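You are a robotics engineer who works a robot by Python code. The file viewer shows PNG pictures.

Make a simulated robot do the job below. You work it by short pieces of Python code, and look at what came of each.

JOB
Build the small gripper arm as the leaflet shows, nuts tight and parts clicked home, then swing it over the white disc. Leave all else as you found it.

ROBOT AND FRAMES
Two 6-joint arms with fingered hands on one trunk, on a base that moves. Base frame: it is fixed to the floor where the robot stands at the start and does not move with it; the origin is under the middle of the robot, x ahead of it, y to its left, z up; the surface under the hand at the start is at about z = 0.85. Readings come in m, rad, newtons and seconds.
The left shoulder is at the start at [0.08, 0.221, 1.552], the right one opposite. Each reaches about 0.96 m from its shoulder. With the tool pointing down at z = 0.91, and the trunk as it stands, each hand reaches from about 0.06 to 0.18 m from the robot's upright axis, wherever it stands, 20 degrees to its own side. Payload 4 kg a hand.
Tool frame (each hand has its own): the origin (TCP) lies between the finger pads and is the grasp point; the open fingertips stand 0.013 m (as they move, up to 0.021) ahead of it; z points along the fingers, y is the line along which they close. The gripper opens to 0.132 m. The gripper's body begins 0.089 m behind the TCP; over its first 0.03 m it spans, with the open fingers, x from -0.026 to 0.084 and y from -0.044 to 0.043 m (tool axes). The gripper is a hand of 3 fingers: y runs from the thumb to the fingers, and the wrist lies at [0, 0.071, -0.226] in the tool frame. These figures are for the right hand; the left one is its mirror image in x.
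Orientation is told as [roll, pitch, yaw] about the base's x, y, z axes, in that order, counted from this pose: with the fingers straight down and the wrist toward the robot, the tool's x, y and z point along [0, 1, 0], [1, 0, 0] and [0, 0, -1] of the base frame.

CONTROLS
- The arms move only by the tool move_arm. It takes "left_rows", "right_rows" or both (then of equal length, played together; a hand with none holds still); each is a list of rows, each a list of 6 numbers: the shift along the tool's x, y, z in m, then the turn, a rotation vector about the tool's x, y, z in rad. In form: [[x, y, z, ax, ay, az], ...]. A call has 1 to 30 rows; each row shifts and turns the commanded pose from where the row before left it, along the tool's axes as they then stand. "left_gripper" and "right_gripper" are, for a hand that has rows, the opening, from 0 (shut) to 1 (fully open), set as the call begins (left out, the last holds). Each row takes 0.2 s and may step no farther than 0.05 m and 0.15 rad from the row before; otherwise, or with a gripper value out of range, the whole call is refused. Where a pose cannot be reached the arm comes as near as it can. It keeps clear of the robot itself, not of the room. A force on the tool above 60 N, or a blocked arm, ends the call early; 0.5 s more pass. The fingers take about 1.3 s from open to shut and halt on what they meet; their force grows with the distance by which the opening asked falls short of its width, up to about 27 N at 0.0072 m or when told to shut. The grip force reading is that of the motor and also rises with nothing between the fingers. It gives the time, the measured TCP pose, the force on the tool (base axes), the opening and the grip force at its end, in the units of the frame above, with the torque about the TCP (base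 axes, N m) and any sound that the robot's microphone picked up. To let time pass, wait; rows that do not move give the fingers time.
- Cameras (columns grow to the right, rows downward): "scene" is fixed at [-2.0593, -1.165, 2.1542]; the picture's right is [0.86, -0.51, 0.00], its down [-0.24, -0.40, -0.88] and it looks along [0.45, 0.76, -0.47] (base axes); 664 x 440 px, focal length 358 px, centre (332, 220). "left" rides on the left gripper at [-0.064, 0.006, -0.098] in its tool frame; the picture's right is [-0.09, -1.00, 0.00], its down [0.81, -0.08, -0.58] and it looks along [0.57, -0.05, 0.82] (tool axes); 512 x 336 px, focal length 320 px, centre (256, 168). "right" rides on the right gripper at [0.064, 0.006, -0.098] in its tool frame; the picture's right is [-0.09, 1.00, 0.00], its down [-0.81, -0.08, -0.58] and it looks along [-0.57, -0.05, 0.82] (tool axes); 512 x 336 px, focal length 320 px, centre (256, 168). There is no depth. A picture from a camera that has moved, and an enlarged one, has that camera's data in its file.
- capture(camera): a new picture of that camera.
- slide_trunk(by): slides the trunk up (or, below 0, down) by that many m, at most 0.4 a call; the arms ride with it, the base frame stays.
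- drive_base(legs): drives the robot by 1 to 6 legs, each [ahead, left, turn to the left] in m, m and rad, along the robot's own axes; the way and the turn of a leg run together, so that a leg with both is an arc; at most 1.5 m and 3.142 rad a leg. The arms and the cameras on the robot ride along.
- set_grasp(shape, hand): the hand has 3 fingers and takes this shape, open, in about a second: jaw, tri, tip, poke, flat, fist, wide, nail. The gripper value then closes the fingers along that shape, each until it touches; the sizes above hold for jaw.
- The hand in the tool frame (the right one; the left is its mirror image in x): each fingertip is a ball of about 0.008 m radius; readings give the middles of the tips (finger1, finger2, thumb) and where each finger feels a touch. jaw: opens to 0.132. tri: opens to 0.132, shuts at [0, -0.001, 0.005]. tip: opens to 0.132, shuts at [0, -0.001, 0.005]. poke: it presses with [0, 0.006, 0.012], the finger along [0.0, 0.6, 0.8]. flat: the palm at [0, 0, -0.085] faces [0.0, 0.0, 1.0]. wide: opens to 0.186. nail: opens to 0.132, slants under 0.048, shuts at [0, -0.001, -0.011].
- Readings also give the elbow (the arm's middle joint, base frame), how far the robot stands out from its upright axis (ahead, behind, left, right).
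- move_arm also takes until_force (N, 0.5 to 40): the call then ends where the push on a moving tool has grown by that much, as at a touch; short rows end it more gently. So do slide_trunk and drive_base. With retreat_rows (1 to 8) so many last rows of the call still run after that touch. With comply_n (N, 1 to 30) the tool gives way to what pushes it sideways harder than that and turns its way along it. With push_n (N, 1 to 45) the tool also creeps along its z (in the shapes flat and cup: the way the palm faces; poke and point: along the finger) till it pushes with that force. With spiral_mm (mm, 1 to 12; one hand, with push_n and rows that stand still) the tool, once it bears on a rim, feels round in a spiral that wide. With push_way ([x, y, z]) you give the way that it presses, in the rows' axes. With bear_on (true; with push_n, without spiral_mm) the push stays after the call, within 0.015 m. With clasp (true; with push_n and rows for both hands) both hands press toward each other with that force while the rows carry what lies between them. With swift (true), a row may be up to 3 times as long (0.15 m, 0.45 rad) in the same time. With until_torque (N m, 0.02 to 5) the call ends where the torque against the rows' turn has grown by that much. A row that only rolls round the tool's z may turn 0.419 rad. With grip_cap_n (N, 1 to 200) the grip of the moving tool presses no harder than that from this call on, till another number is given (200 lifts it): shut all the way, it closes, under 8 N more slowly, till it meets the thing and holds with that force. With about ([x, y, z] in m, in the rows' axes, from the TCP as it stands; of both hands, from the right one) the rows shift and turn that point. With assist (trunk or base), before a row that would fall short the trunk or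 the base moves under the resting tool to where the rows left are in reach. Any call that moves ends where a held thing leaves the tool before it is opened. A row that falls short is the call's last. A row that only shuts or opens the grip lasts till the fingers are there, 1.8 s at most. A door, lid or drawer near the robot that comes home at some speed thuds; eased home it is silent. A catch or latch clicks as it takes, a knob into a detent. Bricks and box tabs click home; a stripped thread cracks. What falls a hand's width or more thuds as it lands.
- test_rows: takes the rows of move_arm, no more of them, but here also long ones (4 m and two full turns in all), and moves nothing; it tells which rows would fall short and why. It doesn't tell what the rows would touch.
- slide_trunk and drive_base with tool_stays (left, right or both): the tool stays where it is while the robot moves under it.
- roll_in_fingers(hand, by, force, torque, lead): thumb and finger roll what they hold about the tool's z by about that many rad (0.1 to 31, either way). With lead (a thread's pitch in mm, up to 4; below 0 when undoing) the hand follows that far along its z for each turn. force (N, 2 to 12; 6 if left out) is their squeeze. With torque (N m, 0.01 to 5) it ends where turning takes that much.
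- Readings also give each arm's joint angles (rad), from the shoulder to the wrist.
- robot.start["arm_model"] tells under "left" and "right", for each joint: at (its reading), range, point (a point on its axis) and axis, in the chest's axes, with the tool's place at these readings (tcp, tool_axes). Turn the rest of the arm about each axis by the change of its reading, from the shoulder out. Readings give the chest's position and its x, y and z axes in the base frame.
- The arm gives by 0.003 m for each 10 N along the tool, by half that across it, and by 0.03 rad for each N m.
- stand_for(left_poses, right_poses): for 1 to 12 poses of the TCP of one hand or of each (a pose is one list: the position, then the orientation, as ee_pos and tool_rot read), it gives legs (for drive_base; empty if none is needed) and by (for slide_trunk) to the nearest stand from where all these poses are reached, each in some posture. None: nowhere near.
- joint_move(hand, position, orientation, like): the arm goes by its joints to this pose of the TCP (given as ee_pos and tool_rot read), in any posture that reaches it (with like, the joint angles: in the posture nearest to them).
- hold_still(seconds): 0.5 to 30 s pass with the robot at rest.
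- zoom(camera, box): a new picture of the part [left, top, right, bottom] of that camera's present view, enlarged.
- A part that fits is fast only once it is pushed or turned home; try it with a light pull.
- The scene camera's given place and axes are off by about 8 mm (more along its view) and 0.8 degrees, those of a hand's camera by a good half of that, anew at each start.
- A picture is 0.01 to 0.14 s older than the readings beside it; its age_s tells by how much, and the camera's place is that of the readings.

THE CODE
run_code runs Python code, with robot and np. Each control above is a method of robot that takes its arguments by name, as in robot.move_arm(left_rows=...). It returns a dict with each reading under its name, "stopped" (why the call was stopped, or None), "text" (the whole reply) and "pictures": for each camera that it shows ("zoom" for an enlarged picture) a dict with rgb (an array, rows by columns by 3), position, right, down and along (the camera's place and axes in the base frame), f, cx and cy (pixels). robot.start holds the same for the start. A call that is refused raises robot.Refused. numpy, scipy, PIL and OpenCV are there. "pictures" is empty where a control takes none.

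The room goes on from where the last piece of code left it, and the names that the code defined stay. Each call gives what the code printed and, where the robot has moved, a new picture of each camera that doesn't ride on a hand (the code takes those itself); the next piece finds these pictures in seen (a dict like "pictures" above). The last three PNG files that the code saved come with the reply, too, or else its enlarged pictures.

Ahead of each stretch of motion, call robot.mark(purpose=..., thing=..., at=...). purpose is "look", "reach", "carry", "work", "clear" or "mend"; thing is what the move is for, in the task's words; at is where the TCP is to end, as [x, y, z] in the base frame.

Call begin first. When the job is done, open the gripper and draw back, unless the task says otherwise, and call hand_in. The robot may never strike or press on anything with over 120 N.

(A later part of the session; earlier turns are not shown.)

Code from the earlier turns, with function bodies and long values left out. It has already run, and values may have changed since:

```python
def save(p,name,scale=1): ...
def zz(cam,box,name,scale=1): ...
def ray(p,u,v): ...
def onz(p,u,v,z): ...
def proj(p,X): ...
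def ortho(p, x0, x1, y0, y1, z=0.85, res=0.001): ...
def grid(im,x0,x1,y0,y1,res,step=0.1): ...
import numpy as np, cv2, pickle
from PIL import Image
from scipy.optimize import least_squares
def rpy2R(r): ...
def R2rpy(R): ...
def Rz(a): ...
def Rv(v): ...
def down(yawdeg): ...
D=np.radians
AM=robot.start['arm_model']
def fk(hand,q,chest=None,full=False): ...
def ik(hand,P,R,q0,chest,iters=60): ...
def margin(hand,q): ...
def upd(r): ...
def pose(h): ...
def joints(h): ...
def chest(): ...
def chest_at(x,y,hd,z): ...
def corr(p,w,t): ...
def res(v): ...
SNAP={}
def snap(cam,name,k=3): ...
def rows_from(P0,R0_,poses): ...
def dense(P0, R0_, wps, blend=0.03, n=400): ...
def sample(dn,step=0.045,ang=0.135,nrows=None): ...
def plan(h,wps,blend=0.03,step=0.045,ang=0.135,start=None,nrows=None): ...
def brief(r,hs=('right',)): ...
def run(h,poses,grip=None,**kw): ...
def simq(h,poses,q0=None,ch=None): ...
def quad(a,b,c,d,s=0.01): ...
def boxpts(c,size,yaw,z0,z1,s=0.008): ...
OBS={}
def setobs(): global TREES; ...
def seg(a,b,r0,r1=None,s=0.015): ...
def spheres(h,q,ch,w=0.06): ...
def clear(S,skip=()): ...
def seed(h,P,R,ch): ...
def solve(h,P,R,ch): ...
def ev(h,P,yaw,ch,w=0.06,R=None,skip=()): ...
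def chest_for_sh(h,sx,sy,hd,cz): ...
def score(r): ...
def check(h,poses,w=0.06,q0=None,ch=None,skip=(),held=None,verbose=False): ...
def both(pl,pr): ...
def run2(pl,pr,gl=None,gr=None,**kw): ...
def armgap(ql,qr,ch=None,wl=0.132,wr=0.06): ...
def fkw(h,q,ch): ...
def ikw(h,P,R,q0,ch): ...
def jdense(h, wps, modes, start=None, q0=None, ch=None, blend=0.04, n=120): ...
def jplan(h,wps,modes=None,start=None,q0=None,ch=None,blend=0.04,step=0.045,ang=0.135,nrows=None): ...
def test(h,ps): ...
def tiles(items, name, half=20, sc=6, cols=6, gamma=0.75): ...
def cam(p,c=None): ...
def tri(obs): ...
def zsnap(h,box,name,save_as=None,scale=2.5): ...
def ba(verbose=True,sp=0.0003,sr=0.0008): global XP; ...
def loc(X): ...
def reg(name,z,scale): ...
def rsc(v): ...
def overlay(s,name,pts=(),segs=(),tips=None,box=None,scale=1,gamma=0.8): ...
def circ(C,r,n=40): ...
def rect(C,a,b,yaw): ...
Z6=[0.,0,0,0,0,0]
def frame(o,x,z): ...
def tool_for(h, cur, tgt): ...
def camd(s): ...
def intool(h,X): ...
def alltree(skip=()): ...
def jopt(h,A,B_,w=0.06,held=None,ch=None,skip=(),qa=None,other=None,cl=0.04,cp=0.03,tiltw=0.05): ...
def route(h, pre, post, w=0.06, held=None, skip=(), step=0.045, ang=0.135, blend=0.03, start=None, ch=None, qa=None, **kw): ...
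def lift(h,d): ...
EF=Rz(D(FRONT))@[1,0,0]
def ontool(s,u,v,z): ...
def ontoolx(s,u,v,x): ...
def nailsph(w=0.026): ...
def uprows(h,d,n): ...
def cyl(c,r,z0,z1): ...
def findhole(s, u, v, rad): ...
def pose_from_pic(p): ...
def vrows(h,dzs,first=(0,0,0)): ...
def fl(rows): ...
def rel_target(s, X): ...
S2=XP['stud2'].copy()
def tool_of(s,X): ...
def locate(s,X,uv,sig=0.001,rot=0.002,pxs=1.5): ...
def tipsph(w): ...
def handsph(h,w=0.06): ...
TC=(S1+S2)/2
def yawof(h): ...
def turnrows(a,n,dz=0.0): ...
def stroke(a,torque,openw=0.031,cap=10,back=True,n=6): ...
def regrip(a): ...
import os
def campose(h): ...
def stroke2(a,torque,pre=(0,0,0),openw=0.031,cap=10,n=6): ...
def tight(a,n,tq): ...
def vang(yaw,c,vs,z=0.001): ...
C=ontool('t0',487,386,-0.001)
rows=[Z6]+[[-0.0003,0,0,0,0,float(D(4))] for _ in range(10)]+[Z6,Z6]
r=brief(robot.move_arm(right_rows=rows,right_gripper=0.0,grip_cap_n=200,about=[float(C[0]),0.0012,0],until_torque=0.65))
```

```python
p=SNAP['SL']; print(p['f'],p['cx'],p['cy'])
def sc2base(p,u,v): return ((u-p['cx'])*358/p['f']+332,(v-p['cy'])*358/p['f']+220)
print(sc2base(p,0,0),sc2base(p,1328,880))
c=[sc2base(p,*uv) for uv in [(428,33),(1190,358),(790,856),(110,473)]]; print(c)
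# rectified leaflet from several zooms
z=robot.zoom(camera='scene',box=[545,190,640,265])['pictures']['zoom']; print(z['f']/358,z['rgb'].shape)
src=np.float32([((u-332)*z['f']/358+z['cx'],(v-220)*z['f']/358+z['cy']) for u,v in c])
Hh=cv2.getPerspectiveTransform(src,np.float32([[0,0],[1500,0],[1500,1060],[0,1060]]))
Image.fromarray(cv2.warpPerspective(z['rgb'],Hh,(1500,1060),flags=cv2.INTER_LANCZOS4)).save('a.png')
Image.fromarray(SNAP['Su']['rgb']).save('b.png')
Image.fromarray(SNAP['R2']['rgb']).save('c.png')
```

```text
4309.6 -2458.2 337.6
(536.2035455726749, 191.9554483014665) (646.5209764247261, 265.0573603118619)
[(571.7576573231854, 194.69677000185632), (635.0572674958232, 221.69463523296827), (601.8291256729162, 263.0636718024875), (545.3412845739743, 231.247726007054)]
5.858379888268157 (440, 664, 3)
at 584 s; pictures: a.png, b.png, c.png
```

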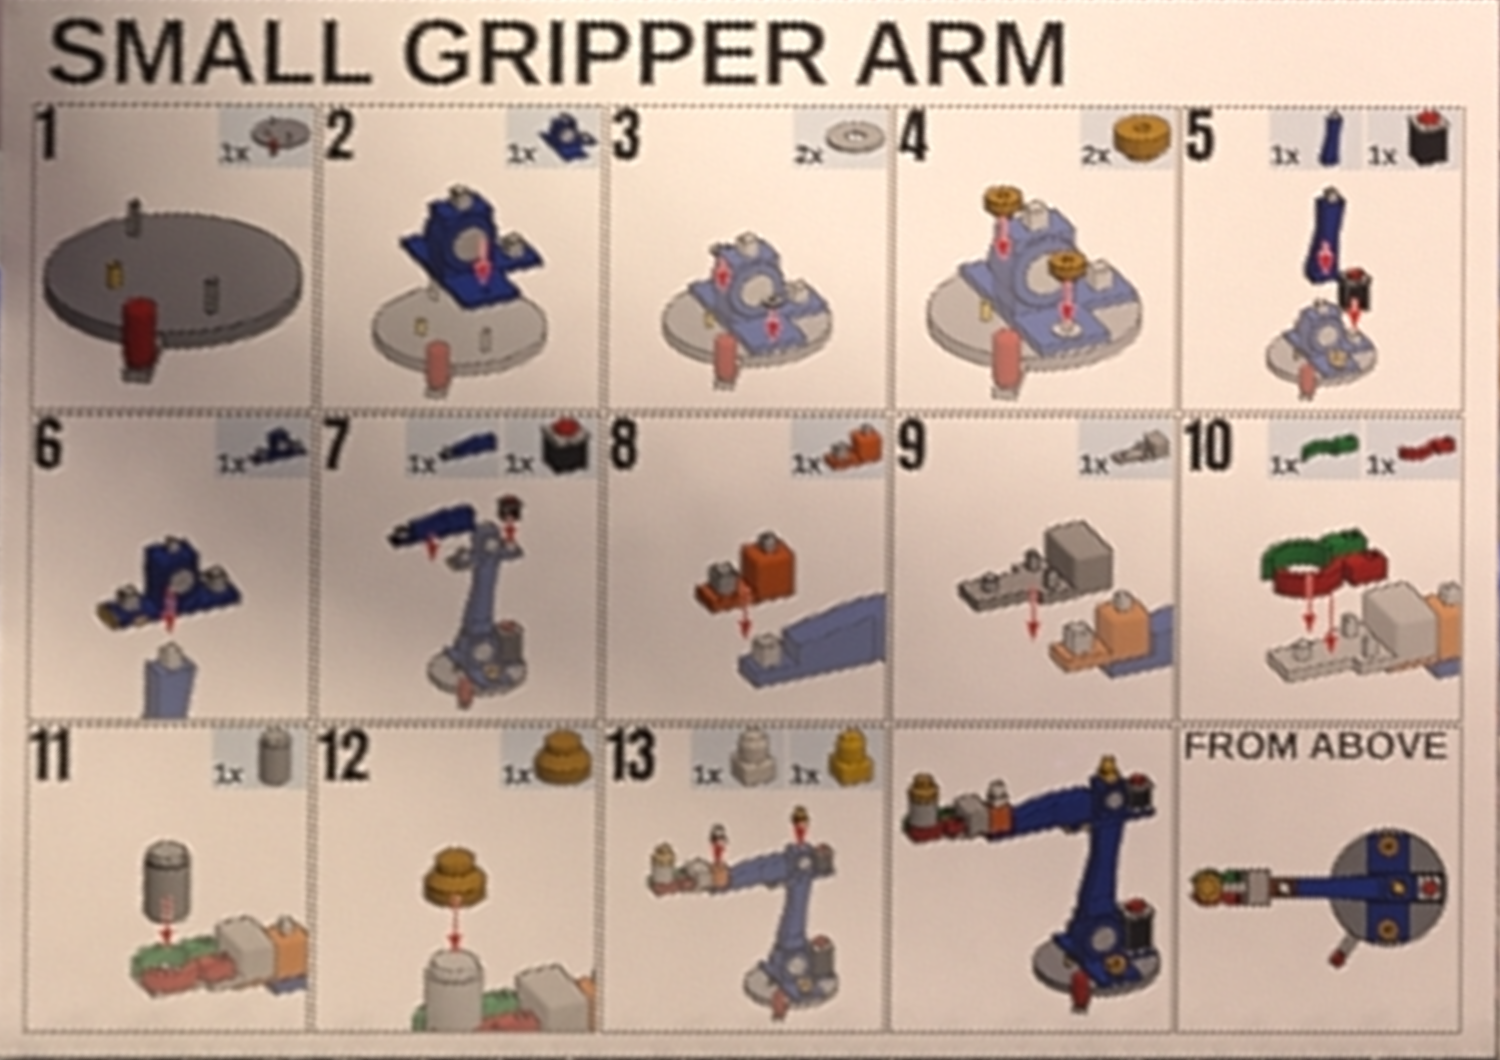

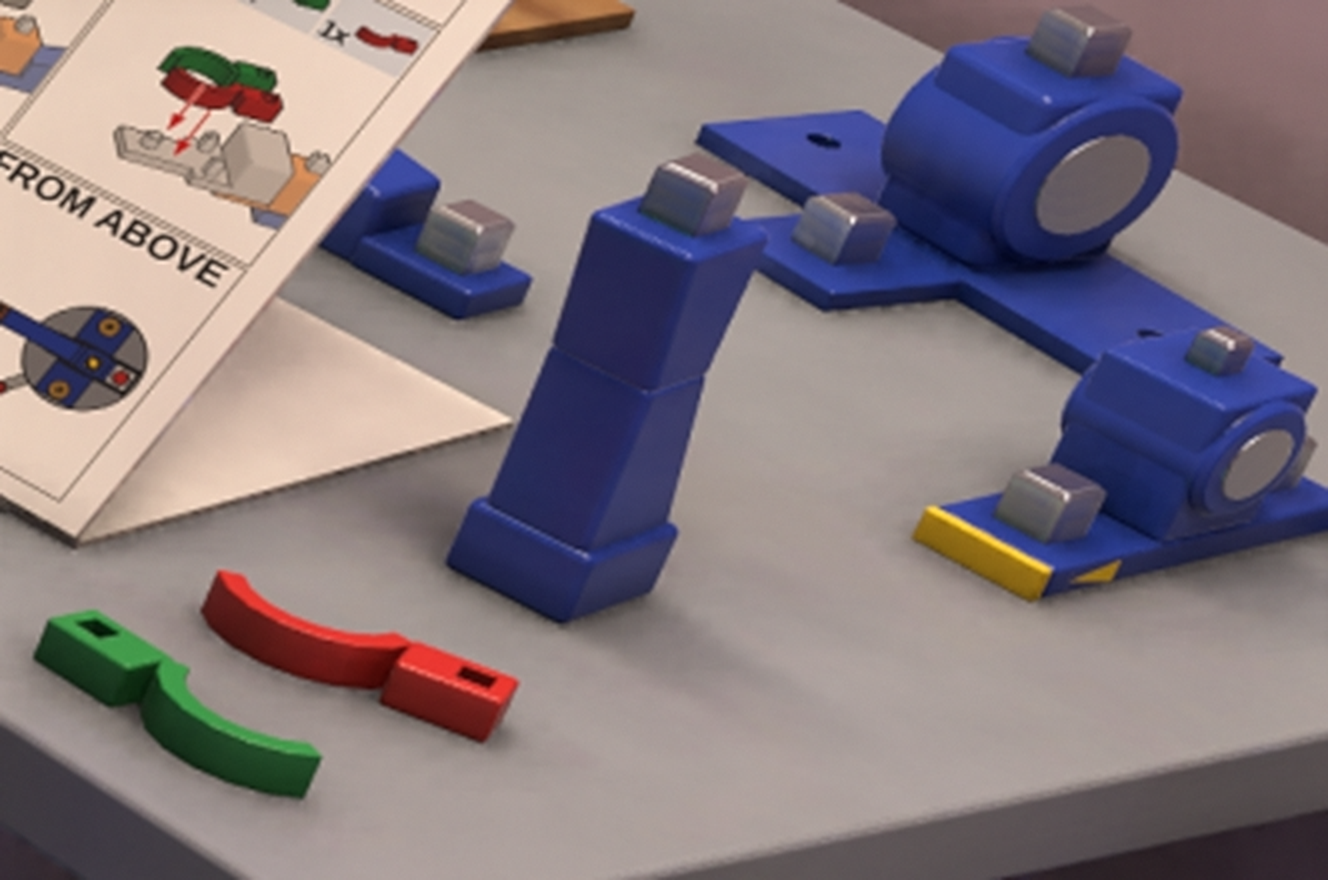

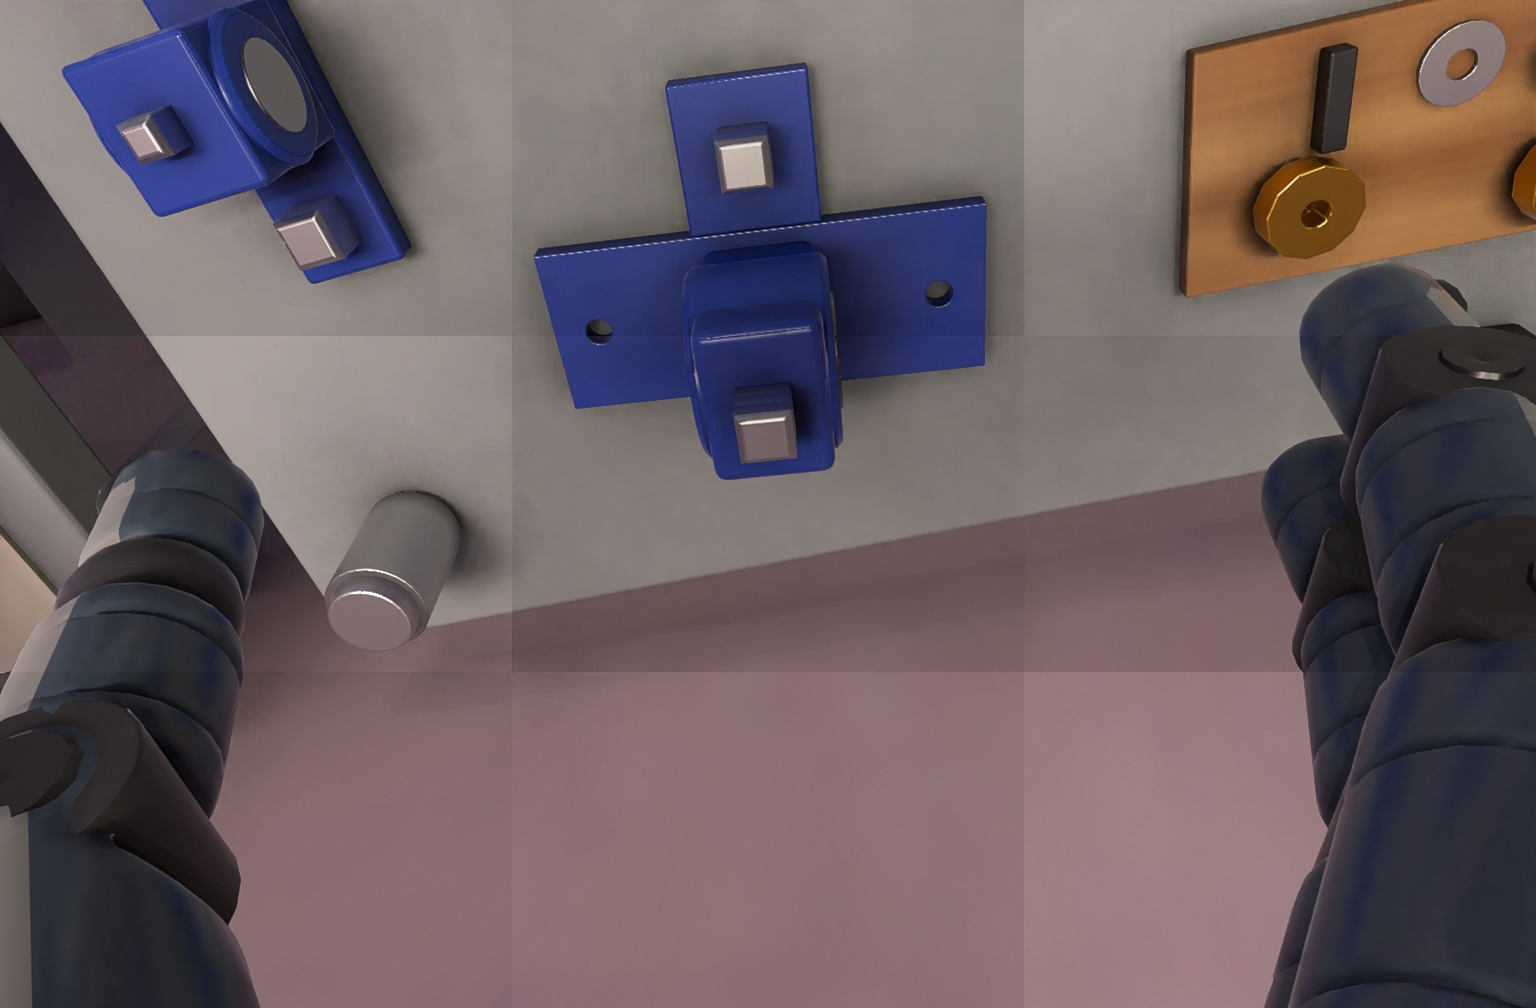

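```python
def crop(s,box,name,sc=4,gamma=0.7,grid=True):
    im=SNAP[s]['rgb']; x0,y0,x1,y1=box
    t=cv2.resize(im[y0:y1,x0:x1],None,fx=sc,fy=sc,interpolation=cv2.INTER_CUBIC)
    t=(255*(t/255.)**gamma).astype(np.uint8)
    if grid:
        st=20 if (x1-x0)<260 else 50
        for x in range((x0//st+1)*st,x1,st):
            cv2.line(t,(int((x-x0)*sc),0),(int((x-x0)*sc),8),(0,255,0),1); cv2.putText(t,str(x),(int((x-x0)*sc)-12,20),0,0.38,(0,255,0),1)
        for y in range((y0//st+1)*st,y1,st):
            cv2.line(t,(0,int((y-y0)*sc)),(8,int((y-y0)*sc)),(0,255,0),1); cv2.putText(t,str(y),(10,int((y-y0)*sc)+4),0,0.38,(0,255,0),1)
        for x in range((x0//st+1)*st,x1,st):
            for y in range((y0//st+1)*st,y1,st): cv2.circle(t,(int((x-x0)*sc),int((y-y0)*sc)),1,(0,255,0),-1)
    if name: Image.fromarray(t).save(name)
    return t
def side(ims,name):
    H=max(i.shape[0] for i in ims); Image.fromarray(np.hstack([np.pad(i,((0,H-i.shape[0]),(0,4),(0,0))) for i in ims])).save(name)
side([crop('R15',(230,360,420,550),None,4),crop('R15',(440,770,650,1005),None,3.3)],'a.png')
side([crop('R2',(690,100,800,210),None,6),crop('R2',(710,365,820,475),None,6)],'b.png')
side([crop('L1',(1010,560,1170,700),None,4.5),crop('L5',(810,830,940,1005),None,4.5)],'c.png')
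```

```text
at 584 s; pictures: a.png, b.png, c.png
```

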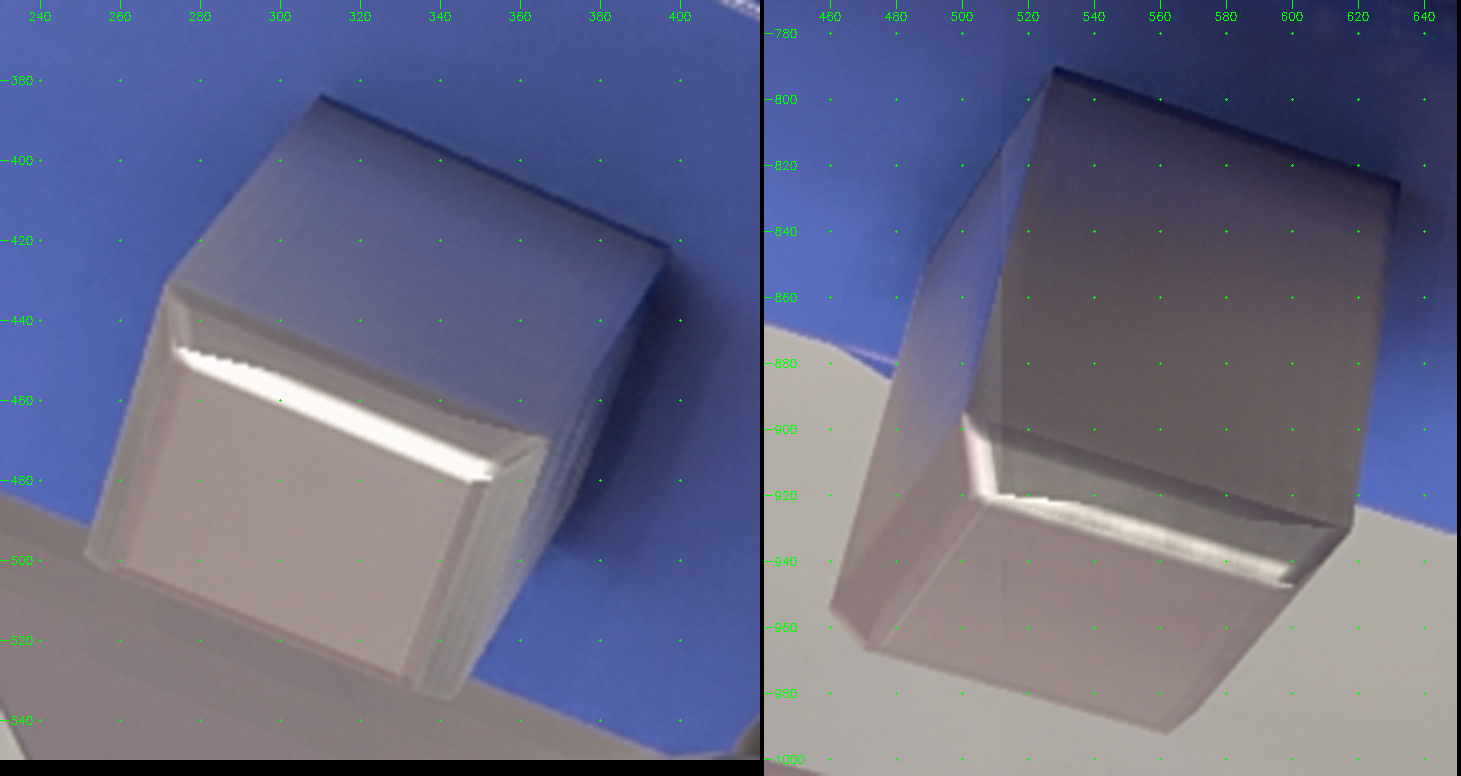

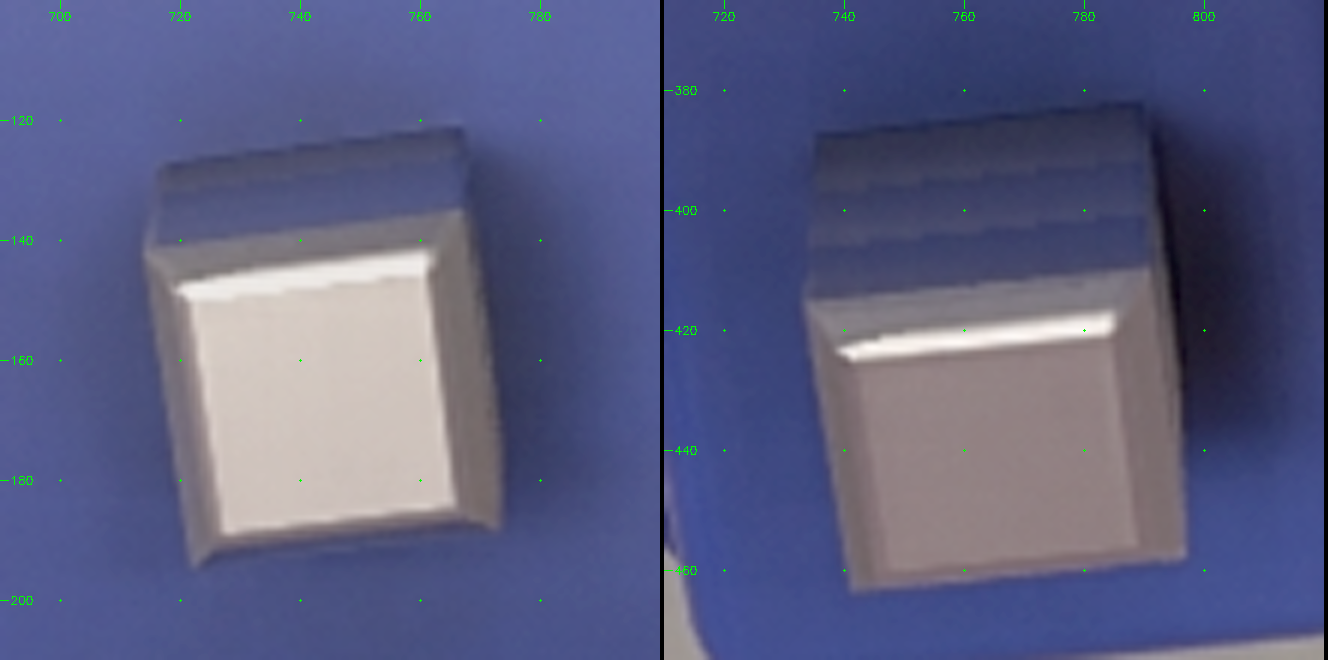

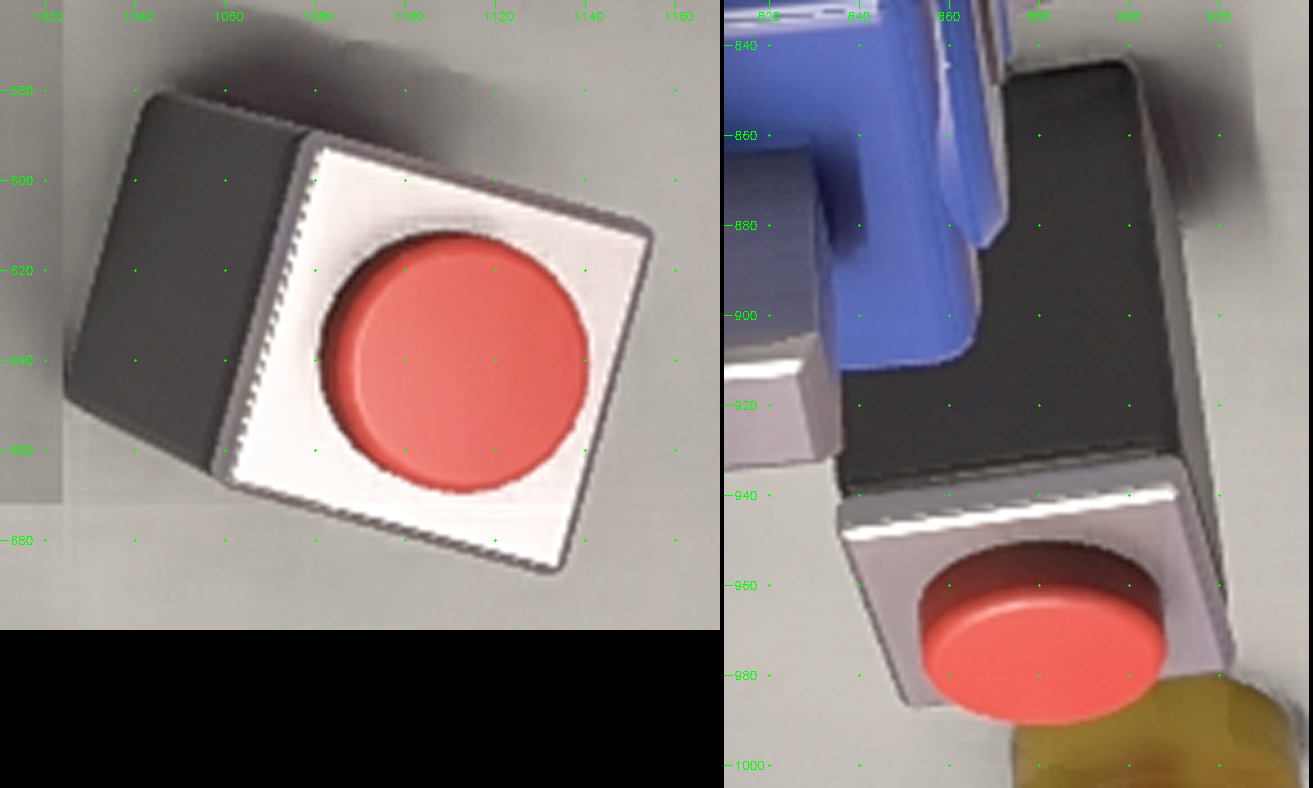

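```python
def fit(model,x0,obs,prior=None,show=True):
    # model(dict)->dict of named points (world); obs: (snap,name,u,v); prior: name->(value,sigma)
    ks=list(x0); cams={s:cam(s) for s in {o[0] for o in obs}}
    def rs(v):
        d=dict(zip(ks,v)); M=model(d); out=[]
        for s,n,u,vv in obs: out+=list((proj(cams[s],M[n])-np.array([u,vv]))*(960/cams[s]['f'])**0.5)
        for k,(m,sg) in (prior or {}).items(): out.append((d[k]-m)/sg)
        return np.array(out)
    s=least_squares(rs,np.array([x0[k] for k in ks],float),x_scale=[1.0 if 'yaw' in k or k.startswith('t') else 0.001 for k in ks],loss='soft_l1',f_scale=1.5)
    d=dict(zip(ks,s.x)); sd=np.sqrt(np.diag(np.linalg.pinv(s.jac.T@s.jac)))
    if show:
        print({k:'%.4f(%.4f)'%(d[k],e) if not('yaw' in k or k.startswith('t')) else '%.2f(%.2f)'%(d[k],e) for k,e in zip(ks,sd)})
        print('  res',np.round(np.linalg.norm(s.fun[:2*len(obs)].reshape(-1,2),axis=1),1))
    return d
def sq(c,yaw,a,b,z,pre=''):
    R=Rz(D(yaw)); return {pre+n:np.array([c[0],c[1],z])+R@np.array([i*a/2,j*b/2,0]) for n,(i,j) in {'pp':(1,1),'pm':(1,-1),'mm':(-1,-1),'mp':(-1,1)}.items()}
def m_motor(d):
    c=(d['x'],d['y']); M=sq(c,d['yaw'],d['a'],d['a'],d['zt'],'t'); M.update(sq(c,d['yaw'],d['a'],d['a'],d['z0'],'b')); M['cap']=np.array([*c,d['zc']]); return M
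ob=[('L1','tpp',1079.5,590),('L1','tpm',1155.5,611),('L1','tmm',1135,688),('L1','tmp',1060,668),('L1','bpp',1043,579),('L1','bmp',1023.5,648),('L1','cap',1114.5,641),
    ('L5','tmp',835.5,948),('L5','tpp',911.5,937.5),('L5','tpm',924.5,979),('L5','tmm',850,988),('L5','bpp',901.5,842.5),('L5','cap',881,976)]
MO=fit(m_motor,dict(x=0.66,y=-0.06,yaw=-12,a=0.04,zt=0.91,zc=0.915,z0=0.85),ob,{'z0':(0.85,0.001)})
def m_peg(d):
    c=(d['x'],d['y']); M=sq(c,d['yaw'],d['a'],d['b'],d['z1'],'s'); M.update(sq(c,d['yaw'],d['a'],d['b'],d['z0'],'b')); M.update(sq(c,d['yaw'],d['a']-d['c'],d['b']-d['c'],d['z2'],'t')); return M
# local +x = front, +y = left (towards the near stud)
ob=[('R15','bmp',310.5,383),('R15','bpp',398.5,422),('R15','smp',271.5,431),('R15','spp',367,469.5),('R15','smm',251,498.5),('R15','spm',343.5,534.5),('R15','tmp',277,452),('R15','tpp',348,480.5),('R15','tpm',329,528.5),('R15','tmm',260.5,501)]
PG1=fit(m_peg,dict(x=0.678,y=0.059,yaw=74,a=0.016,b=0.016,c=0.004,z0=0.902,z1=0.916,z2=0.92),ob,{'z0':(0.902,0.0001)})
ob=[('R15','bmp',528.5,790),('R15','bpp',633,825),('R15','smp',501,895),('R15','spp',618.5,930),('R15','smm',460,954),('R15','tmp',508,921.5),('R15','tpp',596,948),('R15','tpm',562,992),('R15','tmm',474,967)]
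PG2=fit(m_peg,dict(x=0.694,y=0.113,yaw=74,a=0.016,b=0.016,c=0.004,z0=0.968,z1=0.982,z2=0.986),ob,{'z0':(0.968,0.0001)})
print(TC,TC[:2]-0.0564*EF[:2])
```

```text
{'x': '0.6633(0.0002)', 'y': '-0.0557(0.0003)', 'yaw': '-10.39(0.41)', 'a': '0.0389(0.0003)', 'zt': '0.9073(0.0004)', 'zc': '0.9139(0.0006)', 'z0': '0.8519(0.0007)'}
  res [1.7 1.4 0.7 1.  0.5 0.3 0.5 0.7 0.5 1.2 0.4 1.7 0.2]
{'x': '0.6785(0.0002)', 'y': '0.0604(0.0001)', 'yaw': '74.46(0.37)', 'a': '0.0159(0.0001)', 'b': '0.0157(0.0002)', 'c': '0.0042(0.0002)', 'z0': '0.9020(0.0001)', 'z1': '0.9181(0.0003)', 'z2': '0.9201(0.0003)'}
  res [0.2 0.8 0.6 1.  0.2 0.7 0.5 0.6 0.8 0.7]
{'x': '0.6935(0.0002)', 'y': '0.1142(0.0001)', 'yaw': '74.69(0.37)', 'a': '0.0159(0.0001)', 'b': '0.0159(0.0002)', 'c': '0.0037(0.0002)', 'z0': '0.9680(0.0001)', 'z1': '0.9838(0.0002)', 'z2': '0.9859(0.0001)'}
  res [0.3 0.2 0.6 0.1 0.6 1.3 1.  1.4 0.3]
[0.6936 0.1134 0.918 ] [0.6783 0.0591]
at 584 s; pictures: none, as the robot has not moved
```

```python
OBS['motor']=np.vstack([boxpts((MO['x'],MO['y']),(0.04,0.04),MO['yaw'],0.85,0.906,0.005),cyl((MO['x'],MO['y']),0.014,0.906,0.913)])
OBS['nutB']=cyl(S2[:2],0.015,0.904,0.92); setobs()
PT=np.array([0.6784,0.0597,0.902]); PU=np.array([0.6936,0.1137,0.968])
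for yw in (79.6,169.6,-100.4,-10.4):
    for z in (0.893,0.97):
        m,c,q=ev('right',[MO['x'],MO['y'],z],yw,chest(),0.06,skip=('motor',)); print('pick',yw,z,round(m,2),round(c[0],3),c[1],np.round(q,2))
for yw in (164.4,-15.6):
    for z in (0.945,1.0):
        m,c,q=ev('right',[PT[0],PT[1],z],yw,chest(),0.04,skip=('motor',)); print('place',yw,z,round(m,2),round(c[0],3),c[1],np.round(q,2), round(armgap(joints('left'),q),3))
print(np.array(AM['right']['range']))
```

```text
pick 79.6 0.893 0.21 -0.009 leaflet [-0.48  0.26  0.    1.1  -0.55 -1.8  -0.91]
pick 79.6 0.97 0.0 0.023 leaflet [-0.48  0.21  0.    1.39 -0.59 -2.01 -1.05]
pick 169.6 0.893 0.7 -0.031 leaflet [-0.45 -0.03  0.    1.46 -0.5  -0.9  -2.3 ]
pick 169.6 0.97 0.58 0.025 leaflet [-0.45 -0.06  0.    1.71 -0.44 -1.1  -2.42]
pick -100.4 0.893 0.79 -0.022 leaflet [-0.19  0.05  0.    1.37  0.69 -1.22  1.76]
pick -100.4 0.97 0.61 0.018 leaflet [-0.19  0.02  0.    1.63  0.65 -1.4   1.91]
pick -10.4 0.893 0.05 0.009 leaflet [-0.27  0.34  0.    0.99  0.31 -1.95  0.48]
Traceback (most recent call last):
  File "code132", line 6, in <module>
    m,c,q=ev('right',[MO['x'],MO['y'],z],yw,chest(),0.06,skip=('motor',)); print('pick',yw,z,round(m,2),round(c[0],3),c[1],np.round(q,2))
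    ^^^^^
TypeError: cannot unpack non-iterable NoneType object
at 584 s; pictures: none, as the robot has not moved
```

```python
def show(h,P,yw,w=0.06,skip=(),ch=None,lab='',R=None):
    o=ev(h,P,yw,ch or chest(),w,skip=skip,R=R)
    if o is None: print(lab,h,yw,np.round(P,3),'out of reach'); return None
    m,c,q=o; print(lab,h,yw,np.round(P,3),'m%.2f'%m,'c%.3f'%c[0],c[1],np.round(q,2)); return q
for yw in (79.6,169.6,-100.4,-10.4):
    for z in (0.893,0.97): show('left',[MO['x'],MO['y'],z],yw,skip=('motor',),lab='pick')
for yw in (164.4,-15.6):
    for z in (0.945,1.0): show('left',[PT[0],PT[1],z],yw,0.04,skip=('motor',),lab='place')
print(np.array(AM['left']['range']))
print(OBS['upper'].min(0),OBS['upper'].max(0))
for yw in (-105,165,75,-15):
    for z in (0.95,1.03): show('right',[0.405,-0.5,z],yw,skip=('upper',),lab='upper')
for yw in (74.4,164.4,-105.6,-15.6):
    for z in (1.07,1.11): show('right',[PU[0],PU[1],z],yw,0.035,skip=('upper',),lab='upper place')
```

```text
pick left 79.6 [ 0.663 -0.056  0.893] m0.82 c0.032 tt [-0.51  0.29  0.    1.06  0.71 -1.19  1.68]
pick left 79.6 [ 0.663 -0.056  0.97 ] m0.62 c0.074 tt [-0.51  0.24  0.    1.36  0.67 -1.38  1.84]
pick left 169.6 [ 0.663 -0.056  0.893] m0.62 c-0.005 leaflet [-0.72  0.18  0.    1.21 -0.46 -0.82 -2.39]
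pick left 169.6 [ 0.663 -0.056  0.97 ] m0.49 c0.039 leaflet [-0.72  0.14  0.    1.49 -0.39 -1.04 -2.51]
pick left -100.4 [ 0.663 -0.056  0.893] m0.38 c0.015 leaflet [-0.77  0.54  0.    0.66 -0.57 -1.62 -0.89]
pick left -100.4 [ 0.663 -0.056  0.97 ] m0.13 c0.043 leaflet [-0.77  0.43  0.    1.07 -0.6  -1.88 -1.06]
pick left -10.4 [ 0.663 -0.056  0.893] out of reach
pick left -10.4 [ 0.663 -0.056  0.97 ] out of reach
place left 164.4 [0.678 0.06  0.945] m0.08 c0.005 shoulder [-0.45 -0.    0.    1.58 -0.14 -0.9  -2.92]
place left 164.4 [0.678 0.06  1.   ] m0.05 c0.025 shoulder [-0.45 -0.    0.    1.75 -0.13 -1.05 -2.95]
place left -15.6 [0.678 0.06  0.945] out of reach
place left -15.6 [0.678 0.06  1.   ] out of reach
[[-1.8675  1.8675]
 [-1.1519  2.1642]
 [ 0.      0.    ]
 [ 0.0349  2.5656]
 [-2.8623  2.8623]
 [-2.0071  2.0071]
 [-3.002   3.002 ]]
[ 0.3774 -0.5276  0.85  ] [ 0.4326 -0.4724  0.99  ]
upper right -105 [ 0.405 -0.5    0.95 ] out of reach
upper right -105 [ 0.405 -0.5    1.03 ] out of reach
upper right 165 [ 0.405 -0.5    0.95 ] m0.53 c0.006 leaflet [ 1.34 -0.24  0.    1.83  0.63 -1.27  1.98]
upper right 165 [ 0.405 -0.5    1.03 ] m0.51 c0.039 leaflet [ 1.34 -0.24  0.    2.06  0.6  -1.47  2.12]
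upper right 75 [ 0.405 -0.5    0.95 ] m0.71 c-0.007 leaflet [ 0.98 -0.27  0.    1.86 -0.56 -1.15 -2.17]
upper right 75 [ 0.405 -0.5    1.03 ] m0.48 c-0.000 leaflet [ 0.98 -0.27  0.    2.09 -0.52 -1.35 -2.3 ]
upper right -15 [ 0.405 -0.5    0.95 ] out of reach
upper right -15 [ 0.405 -0.5    1.03 ] out of reach
upper place right 74.4 [0.694 0.114 1.07 ] out of reach
upper place right 74.4 [0.694 0.114 1.11 ] out of reach
upper place right 164.4 [0.694 0.114 1.07 ] m0.54 c0.073 shoulder [-0.75  0.31  0.    1.55 -0.58 -1.47 -2.18]
upper place right 164.4 [0.694 0.114 1.11 ] m0.45 c0.088 leaflet [-0.75  0.33  0.    1.64 -0.58 -1.56 -2.24]
upper place right -105.6 [0.694 0.114 1.07 ] m0.59 c0.062 leaflet [-0.54  0.27  0.    1.61  0.47 -1.35  2.41]
upper place right -105.6 [0.694 0.114 1.11 ] m0.54 c0.076 leaflet [-0.54  0.3   0.    1.69  0.46 -1.45  2.46]
upper place right -15.6 [0.694 0.114 1.07 ] out of reach
upper place right -15.6 [0.694 0.114 1.11 ] out of reach
at 584 s; pictures: none, as the robot has not moved
```

```python
U0=np.array([0.405,-0.5,0.85])
for s in SNAP:
    if s[0] in 'RL':
        c=cam(s); a=proj(c,U0); b=proj(c,U0+[0,0,0.13]); d=(U0-c['position'])@c['along']
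        if d>0 and any(0<q[0]<1536 and 0<q[1]<1008 for q in (a,b)): print(s,a,b)
u,v=proj(cam(dict(seen['scene'],cam='scene')),U0+[0,0,0.065]); print(u,v)
zsnap('scene',[u-55,v-37,u+55,v+36],'Su2',None,2)
side([crop('Su',(420,130,800,650),None,2),crop('R0',(180,830,380,1008),None,3.6)],'a.png')
```

```text
R0 [323.6329 874.1925] [ 204.1056 1152.6048]
630.2037088379325 255.7652046383085
Traceback (most recent call last):
  File "code134", line 7, in <module>
    zsnap('scene',[u-55,v-37,u+55,v+36],'Su2',None,2)
    ~~~~~^^^^^^^^^^^^^^^^^^^^^^^^^^^^^^^^^^^^^^^^^^^^
Refused: 685.2037088379325 is not a number from 0 to 664
at 584 s; pictures: none, as the robot has not moved
```

```python
side([crop('Su',(420,130,800,650),None,2),crop('R0',(180,830,380,1008),None,3.6)],'a.png')
```

```text
at 584 s; pictures: a.png
```

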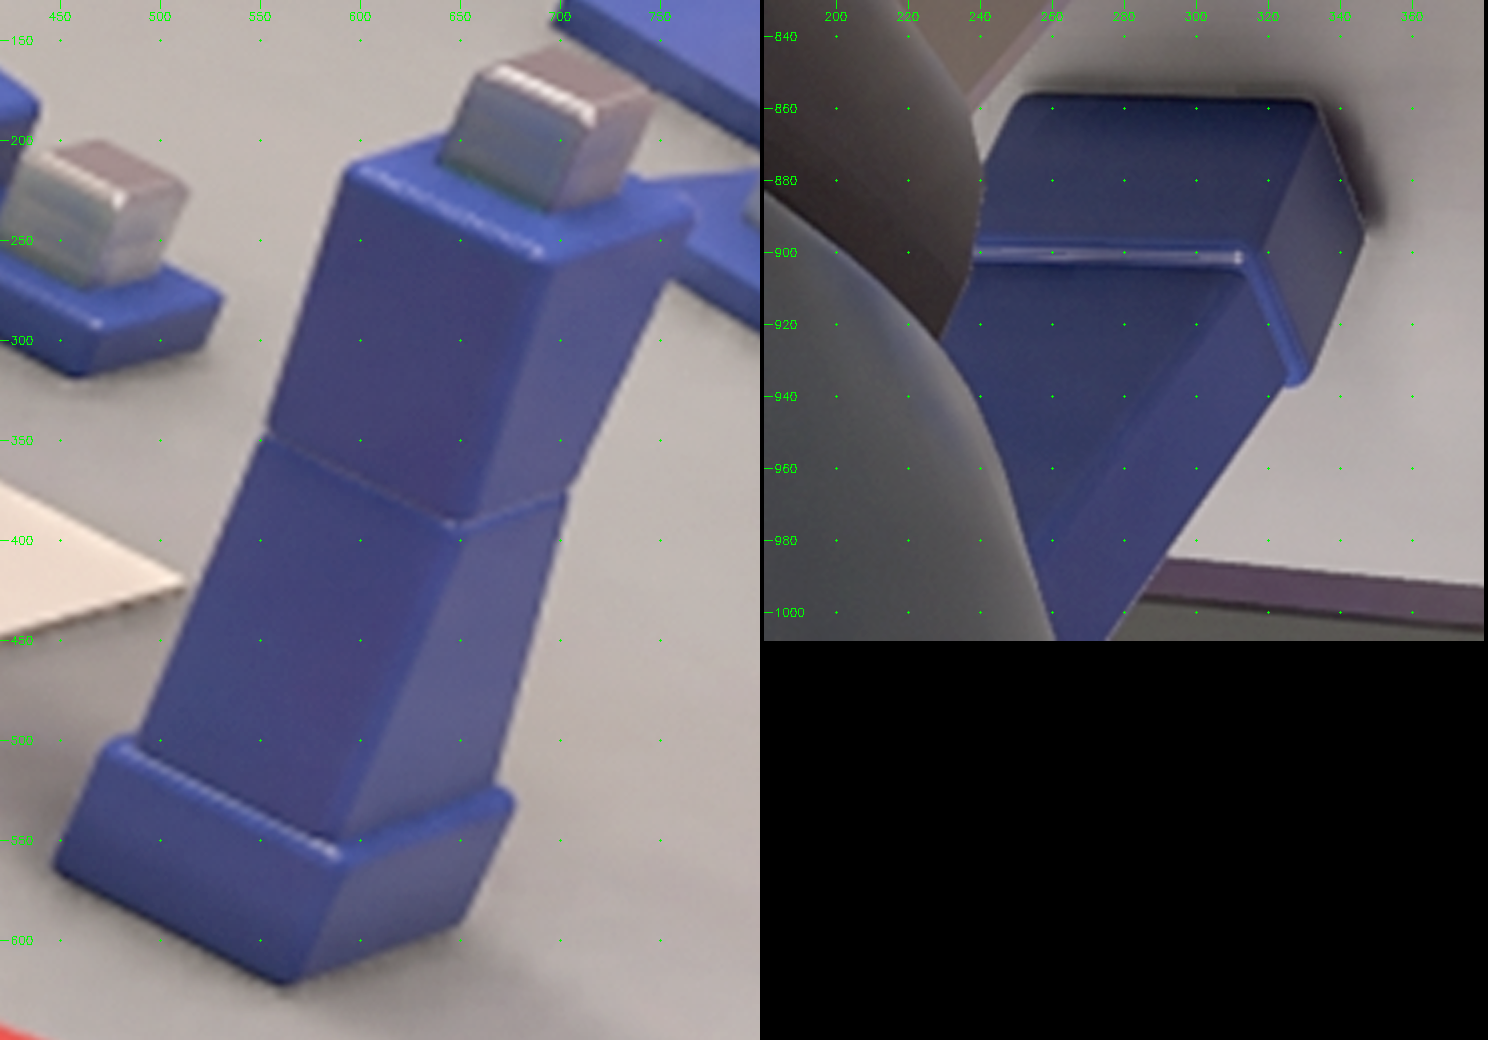

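```python
def m_up(d):
    R=Rz(D(d['yaw'])); c=np.array([d['x'],d['y'],0]); o=R@np.array([d['ox'],d['oy'],0]); ow=R@np.array([d['wx'],d['wy'],0])
    M=sq(c,d['yaw'],d['a'],d['b'],d['z0'],'b'); M.update(sq(c,d['yaw'],d['a'],d['b'],d['z1'],'f'))
    M.update(sq(c+ow,d['yaw'],d['wa'],d['wb'],d['zw'],'w')); M.update(sq(c+o,d['yaw'],d['a2'],d['b2'],d['zt'],'t'))
    M.update(sq(c+o,d['yaw'],0.016,0.016,d['zt'],'p')); M.update(sq(c+o,d['yaw'],0.012,0.012,d['zt']+0.018,'q'))
    M['epp']=M['fpp']+d['s1']*100*(M['wpp']-M['fpp']); M['epm']=M['fpm']+d['s2']*100*(M['wpm']-M['fpm'])
    for k in list(M): M[k+'S']=M[k]+np.array([d['dx'],d['dy'],0])
    return M
ob=[('Su',n+'S',u,v) for n,u,v in [('bmp',445,563),('bmm',563,625),('bpm',651,592),('fmp',473,498),('fmm',591,561),('fpm',679,527),('wmp',553,348),('wmm',649,395),('wpm',705,373),('tmp',592,213),('tmm',693,262),('tpm',769,232),('pmp',638,210),('pmm',697,236),('ppm',729,222),('qmp',667,161),('qmm',715,187),('qpm',745,177),('qpp',699,153)]]
ob+=[('R0',n,u,v) for n,u,v in [('bmp',250,855),('bpp',333,857),('bpm',348,895),('fpp',315,901),('fpm',328,939),('epp',258,985),('epm',275,1008)]]
x0=dict(x=0.405,y=-0.5,yaw=-15,a=0.04,b=0.04,z0=0.85,z1=0.87,wa=0.025,wb=0.03,zw=0.93,wx=0,wy=0,a2=0.03,b2=0.03,zt=0.97,ox=0,oy=0,dx=0,dy=0,s1=0.007,s2=0.007)
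pr={'z0':(0.85,0.0003)}
UP=fit(m_up,x0,ob,pr)
UPx=fit(m_up,x0,ob,dict(pr,oy=(0,0.0001),wy=(0,0.0001)))
UPy=fit(m_up,x0,ob,dict(pr,ox=(0,0.0001),wx=(0,0.0001)))
```

```text
{'x': '0.3919(0.0005)', 'y': '-0.5000(0.0007)', 'yaw': '-8.04(0.58)', 'a': '0.0424(0.0006)', 'b': '0.0341(0.0005)', 'z0': '0.8500(0.0003)', 'z1': '0.8746(0.0005)', 'wa': '0.0265(0.0016)', 'wb': '0.0263(0.0010)', 'zw': '0.9315(0.0017)', 'wx': '-0.0076(0.0025)', 'wy': '0.0004(0.0014)', 'a2': '0.0357(0.0021)', 'b2': '0.0274(0.0012)', 'zt': '1.0016(0.0307)', 'ox': '-0.0499(0.0612)', 'oy': '-0.0158(0.0265)', 'dx': '0.0028(0.0013)', 'dy': '0.0021(0.0009)', 's1': '0.0072(0.0003)', 's2': '0.0067(0.0003)'}
  res [0.8 0.9 0.3 0.4 1.1 1.2 0.7 0.9 0.3 1.  1.8 1.4 1.3 1.8 2.3 1.6 1.5 1.6 0.6 0.6 0.4 1.3 0.7 1.6 1.5 2.2]
{'x': '0.3919(0.0005)', 'y': '-0.5000(0.0007)', 'yaw': '-8.04(0.58)', 'a': '0.0424(0.0006)', 'b': '0.0341(0.0005)', 'z0': '0.8500(0.0003)', 'z1': '0.8746(0.0005)', 'wa': '0.0268(0.0014)', 'wb': '0.0262(0.0009)', 'zw': '0.9318(0.0009)', 'wx': '-0.0082(0.0010)', 'wy': '0.0000(0.0001)', 'a2': '0.0364(0.0018)', 'b2': '0.0278(0.0010)', 'zt': '0.9833(0.0008)', 'ox': '-0.0135(0.0010)', 'oy': '-0.0000(0.0001)', 'dx': '0.0027(0.0013)', 'dy': '0.0021(0.0009)', 's1': '0.0071(0.0002)', 's2': '0.0066(0.0002)'}
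  res [0.8 0.9 0.3 0.4 1.1 1.2 0.8 0.9 0.3 1.1 1.9 1.6 1.1 1.6 2.1 1.8 1.4 1.8 0.8 0.6 0.4 1.3 0.7 1.6 1.6 2. ]
{'x': '0.3917(0.0005)', 'y': '-0.4998(0.0007)', 'yaw': '-8.12(0.61)', 'a': '0.0425(0.0006)', 'b': '0.0340(0.0005)', 'z0': '0.8500(0.0003)', 'z1': '0.8746(0.0005)', 'wa': '0.0219(0.0012)', 'wb': '0.0273(0.0010)', 'zw': '0.9265(0.0008)', 'wx': '-0.0000(0.0001)', 'wy': '0.0048(0.0005)', 'a2': '0.0366(0.0018)', 'b2': '0.0280(0.0010)', 'zt': '0.9765(0.0006)', 'ox': '-0.0000(0.0001)', 'oy': '0.0060(0.0005)', 'dx': '0.0031(0.0013)', 'dy': '0.0018(0.0009)', 's1': '0.0083(0.0001)', 's2': '0.0077(0.0002)'}
  res [0.8 0.8 0.6 0.5 1.1 1.5 0.5 0.7 3.3 1.2 2.  1.7 1.  1.6 2.1 1.9 1.4 1.8 0.9 0.5 0.4 1.6 0.9 1.3 0.2 3.5]
at 584 s; pictures: none, as the robot has not moved
```

```python
UP=UPx
print('R12 w=.04 distal',ontoolx('R12',1162,360,0.023),'mid',ontoolx('R12',1442,555,0.0245),'thumb',ontoolx('R12',88,738,0.0125))
print('R15 w=.02 distal',ontoolx('R15',1068,358,0.023),'mid',ontoolx('R15',1345,540,0.0245),'thumb',ontoolx('R15',155,722,0.0125))
print('R0 open distal',ontoolx('R0',1482,358,0.023))
def upper_pts(c,yaw,z0):
    R=Rz(D(yaw)); c=np.array([c[0],c[1],0]); lv=[(0,0,0.042,0.034),(0.0245,0,0.042,0.034),(0.0246,0,0.037,0.029),(0.082,-0.008,0.027,0.027),(0.133,-0.0135,0.036,0.028)]
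    S=[[v for v in sq(c+R@[o,0,0],yaw,a,b,z0+h).values()] for h,o,a,b in lv]
    P=[quad(A[i],A[(i+1)%4],B[(i+1)%4],B[i],0.005) for A,B in zip(S[:-1],S[1:]) for i in range(4)]+[quad(*S[-1],0.005)]
    return np.vstack(P+[boxpts(c+R@[-0.0135,0,0],(0.016,0.016),yaw,z0+0.133,z0+0.151,0.005)])
OBS['upper']=upper_pts((UP['x'],UP['y']),UP['yaw'],0.85); setobs()
UT=np.array([UP['x'],UP['y'],0])+Rz(D(UP['yaw']))@[-0.0125,0,0]; print(UT)
def worst(h,q,w,key='leaflet',ch=None):
    a,H=spheres(h,q,ch or chest(),w); P,R=fkw(h,q,ch or chest())
    for nm,S in (('arm',a),('hand',H)):
        d=TREES[key].query(S[:,:3])[0]-S[:,3]; i=d.argmin(); print('   ',nm,'%.4f'%d[i],'tool',R.T@(S[i,:3]-P),S[i,3])
for z in (0.972,1.0,1.03,1.06):
    q=show('right',UT+[0,0,z],82,0.04,skip=('upper',)); worst('right',q,0.04)
```

```text
R12 w=.04 distal [ 0.023   0.0402 -0.018 ] mid [ 0.0245  0.0473 -0.0493] thumb [ 0.0125 -0.0514 -0.0462]
R15 w=.02 distal [ 0.023   0.0321 -0.0161] mid [ 0.0245  0.0423 -0.0471] thumb [ 0.0125 -0.0465 -0.045 ]
R0 open distal [ 0.023   0.0659 -0.0223]
[ 0.3795 -0.4982  0.    ]
 right 82 [ 0.379 -0.498  0.972] m0.58 c0.012 leaflet [ 1.09 -0.33  0.    1.97 -0.44 -1.08 -2.42]
    arm 0.0391 tool [-0.0148  0.0828 -0.2151] 0.043
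    hand 0.0117 tool [ 0.012   0.0424 -0.043 ] 0.0125
 right 82 [ 0.379 -0.498  1.   ] m0.52 c0.010 leaflet [ 1.09 -0.33  0.    2.05 -0.42 -1.16 -2.46]
    arm 0.0647 tool [-0.0154  0.0823 -0.2155] 0.043
    hand 0.0099 tool [-0.012   0.0424 -0.043 ] 0.0125
 right 82 [ 0.379 -0.498  1.03 ] m0.44 c0.013 leaflet [ 1.09 -0.32  0.    2.13 -0.41 -1.24 -2.49]
    arm 0.0934 tool [-0.016   0.0817 -0.216 ] 0.043
    hand 0.0125 tool [-0.012   0.0412 -0.0285] 0.01175
 right 82 [ 0.379 -0.498  1.06 ] m0.36 c0.018 leaflet [ 1.09 -0.31  0.    2.21 -0.4  -1.32 -2.53]
    arm 0.1228 tool [-0.0165  0.0811 -0.2165] 0.043
    hand 0.0177 tool [-0.012  0.04  -0.014] 0.011
at 584 s; pictures: none, as the robot has not moved
```

```python
def views(X,margin=40):
    out=[]
    for s in SNAP:
        if s[0] in 'RLS':
            c=cam(s); a=proj(c,np.array(X,float)); d=(np.array(X)-c['position'])@c['along']; H,W=c['rgb'].shape[:2]
            if d>0 and margin<a[0]<W-margin and margin<a[1]<H-margin: out.append((s,int(a[0]),int(a[1]),round(1000*d/c['f'],2)))
    return out
for n,X in dict(elbow=(0.575,-0.57,0.88),fore=(0.555,-0.33,0.87),smotor=(0.865,-0.255,0.88),wrist=(0.87,-0.025,0.87),palm=(0.765,-0.115,0.87),green=(0.22,-0.475,0.86),can=(0.72,-0.64,0.88),lid=(0.63,-0.197,0.87),wl=(0.541,0.014,0.86),yl=(0.5,0.142,0.86)).items(): print(n,views(X))
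Image.fromarray(SNAP['R1']['rgb']).save('a.png'); Image.fromarray(SNAP['R9']['rgb']).save('b.png')
```

```text
elbow [('R1', 260, 108, np.float64(0.29)), ('Su', 1144, 436, np.float64(0.31)), ('S0', 1265, 594, np.float64(0.91)), ('R2', 247, 90, np.float64(0.28))]
fore [('R0', 512, 650, np.float64(0.4)), ('Su', 243, 133, np.float64(0.33)), ('S0', 961, 491, np.float64(0.99)), ('SL', 890, 611, np.float64(0.55)), ('R11', 1311, 956, np.float64(0.29))]
smotor [('R0', 1380, 444, np.float64(0.33)), ('L1', 1494, 277, np.float64(0.52)), ('S0', 1039, 371, np.float64(1.06)), ('SL', 1030, 396, np.float64(0.6)), ('R9', 825, 777, np.float64(0.23)), ('R10', 837, 893, np.float64(0.2)), ('R12', 1244, 810, np.float64(0.2)), ('R13', 1312, 903, np.float64(0.16)), ('R14', 1307, 891, np.float64(0.16))]
wrist [('L1', 1057, 227, np.float64(0.52)), ('L2', 1270, 759, np.float64(0.47)), ('S0', 811, 295, np.float64(1.14)), ('SL', 625, 261, np.float64(0.64)), ('L3', 1260, 764, np.float64(0.47)), ('L4', 1260, 765, np.float64(0.47)), ('R15', 106, 832, np.float64(0.31)), ('L5', 1258, 760, np.float64(0.47)), ('L6', 1258, 761, np.float64(0.47))]
palm [('L1', 1207, 444, np.float64(0.53)), ('L2', 1095, 911, np.float64(0.55)), ('S0', 845, 350, np.float64(1.09)), ('SL', 684, 359, np.float64(0.61)), ('L3', 1086, 915, np.float64(0.55)), ('L4', 1086, 915, np.float64(0.55)), ('R9', 1488, 89, np.float64(0.15)), ('R11', 240, 599, np.float64(0.21)), ('L5', 1085, 911, np.float64(0.55)), ('L6', 1085, 911, np.float64(0.55))]
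green [('Su', 176, 691, np.float64(0.3)), ('S0', 938, 680, np.float64(0.88))]
can [('R1', 417, 548, np.float64(0.38)), ('R2', 406, 538, np.float64(0.38)), ('R3', 49, 763, np.float64(0.19))]
lid [('R0', 640, 329, np.float64(0.31)), ('L1', 1333, 711, np.float64(0.53)), ('S0', 858, 414, np.float64(1.04)), ('SL', 707, 473, np.float64(0.58)), ('R11', 800, 892, np.float64(0.27))]
wl [('L1', 923, 843, np.float64(0.53)), ('L2', 624, 866, np.float64(0.54)), ('S0', 605, 362, np.float64(1.09)), ('SL', 257, 380, np.float64(0.61)), ('L3', 616, 868, np.float64(0.54)), ('L4', 616, 868, np.float64(0.54)), ('L5', 617, 864, np.float64(0.55)), ('L6', 616, 865, np.float64(0.55))]
yl [('L1', 676, 904, np.float64(0.53)), ('L2', 419, 741, np.float64(0.48)), ('St', 265, 726, np.float64(0.29)), ('S0', 472, 325, np.float64(1.13)), ('L3', 411, 744, np.float64(0.49)), ('L4', 411, 744, np.float64(0.49)), ('L5', 413, 740, np.float64(0.49)), ('L6', 413, 740, np.float64(0.49))]
at 584 s; pictures: a.png, b.png
```

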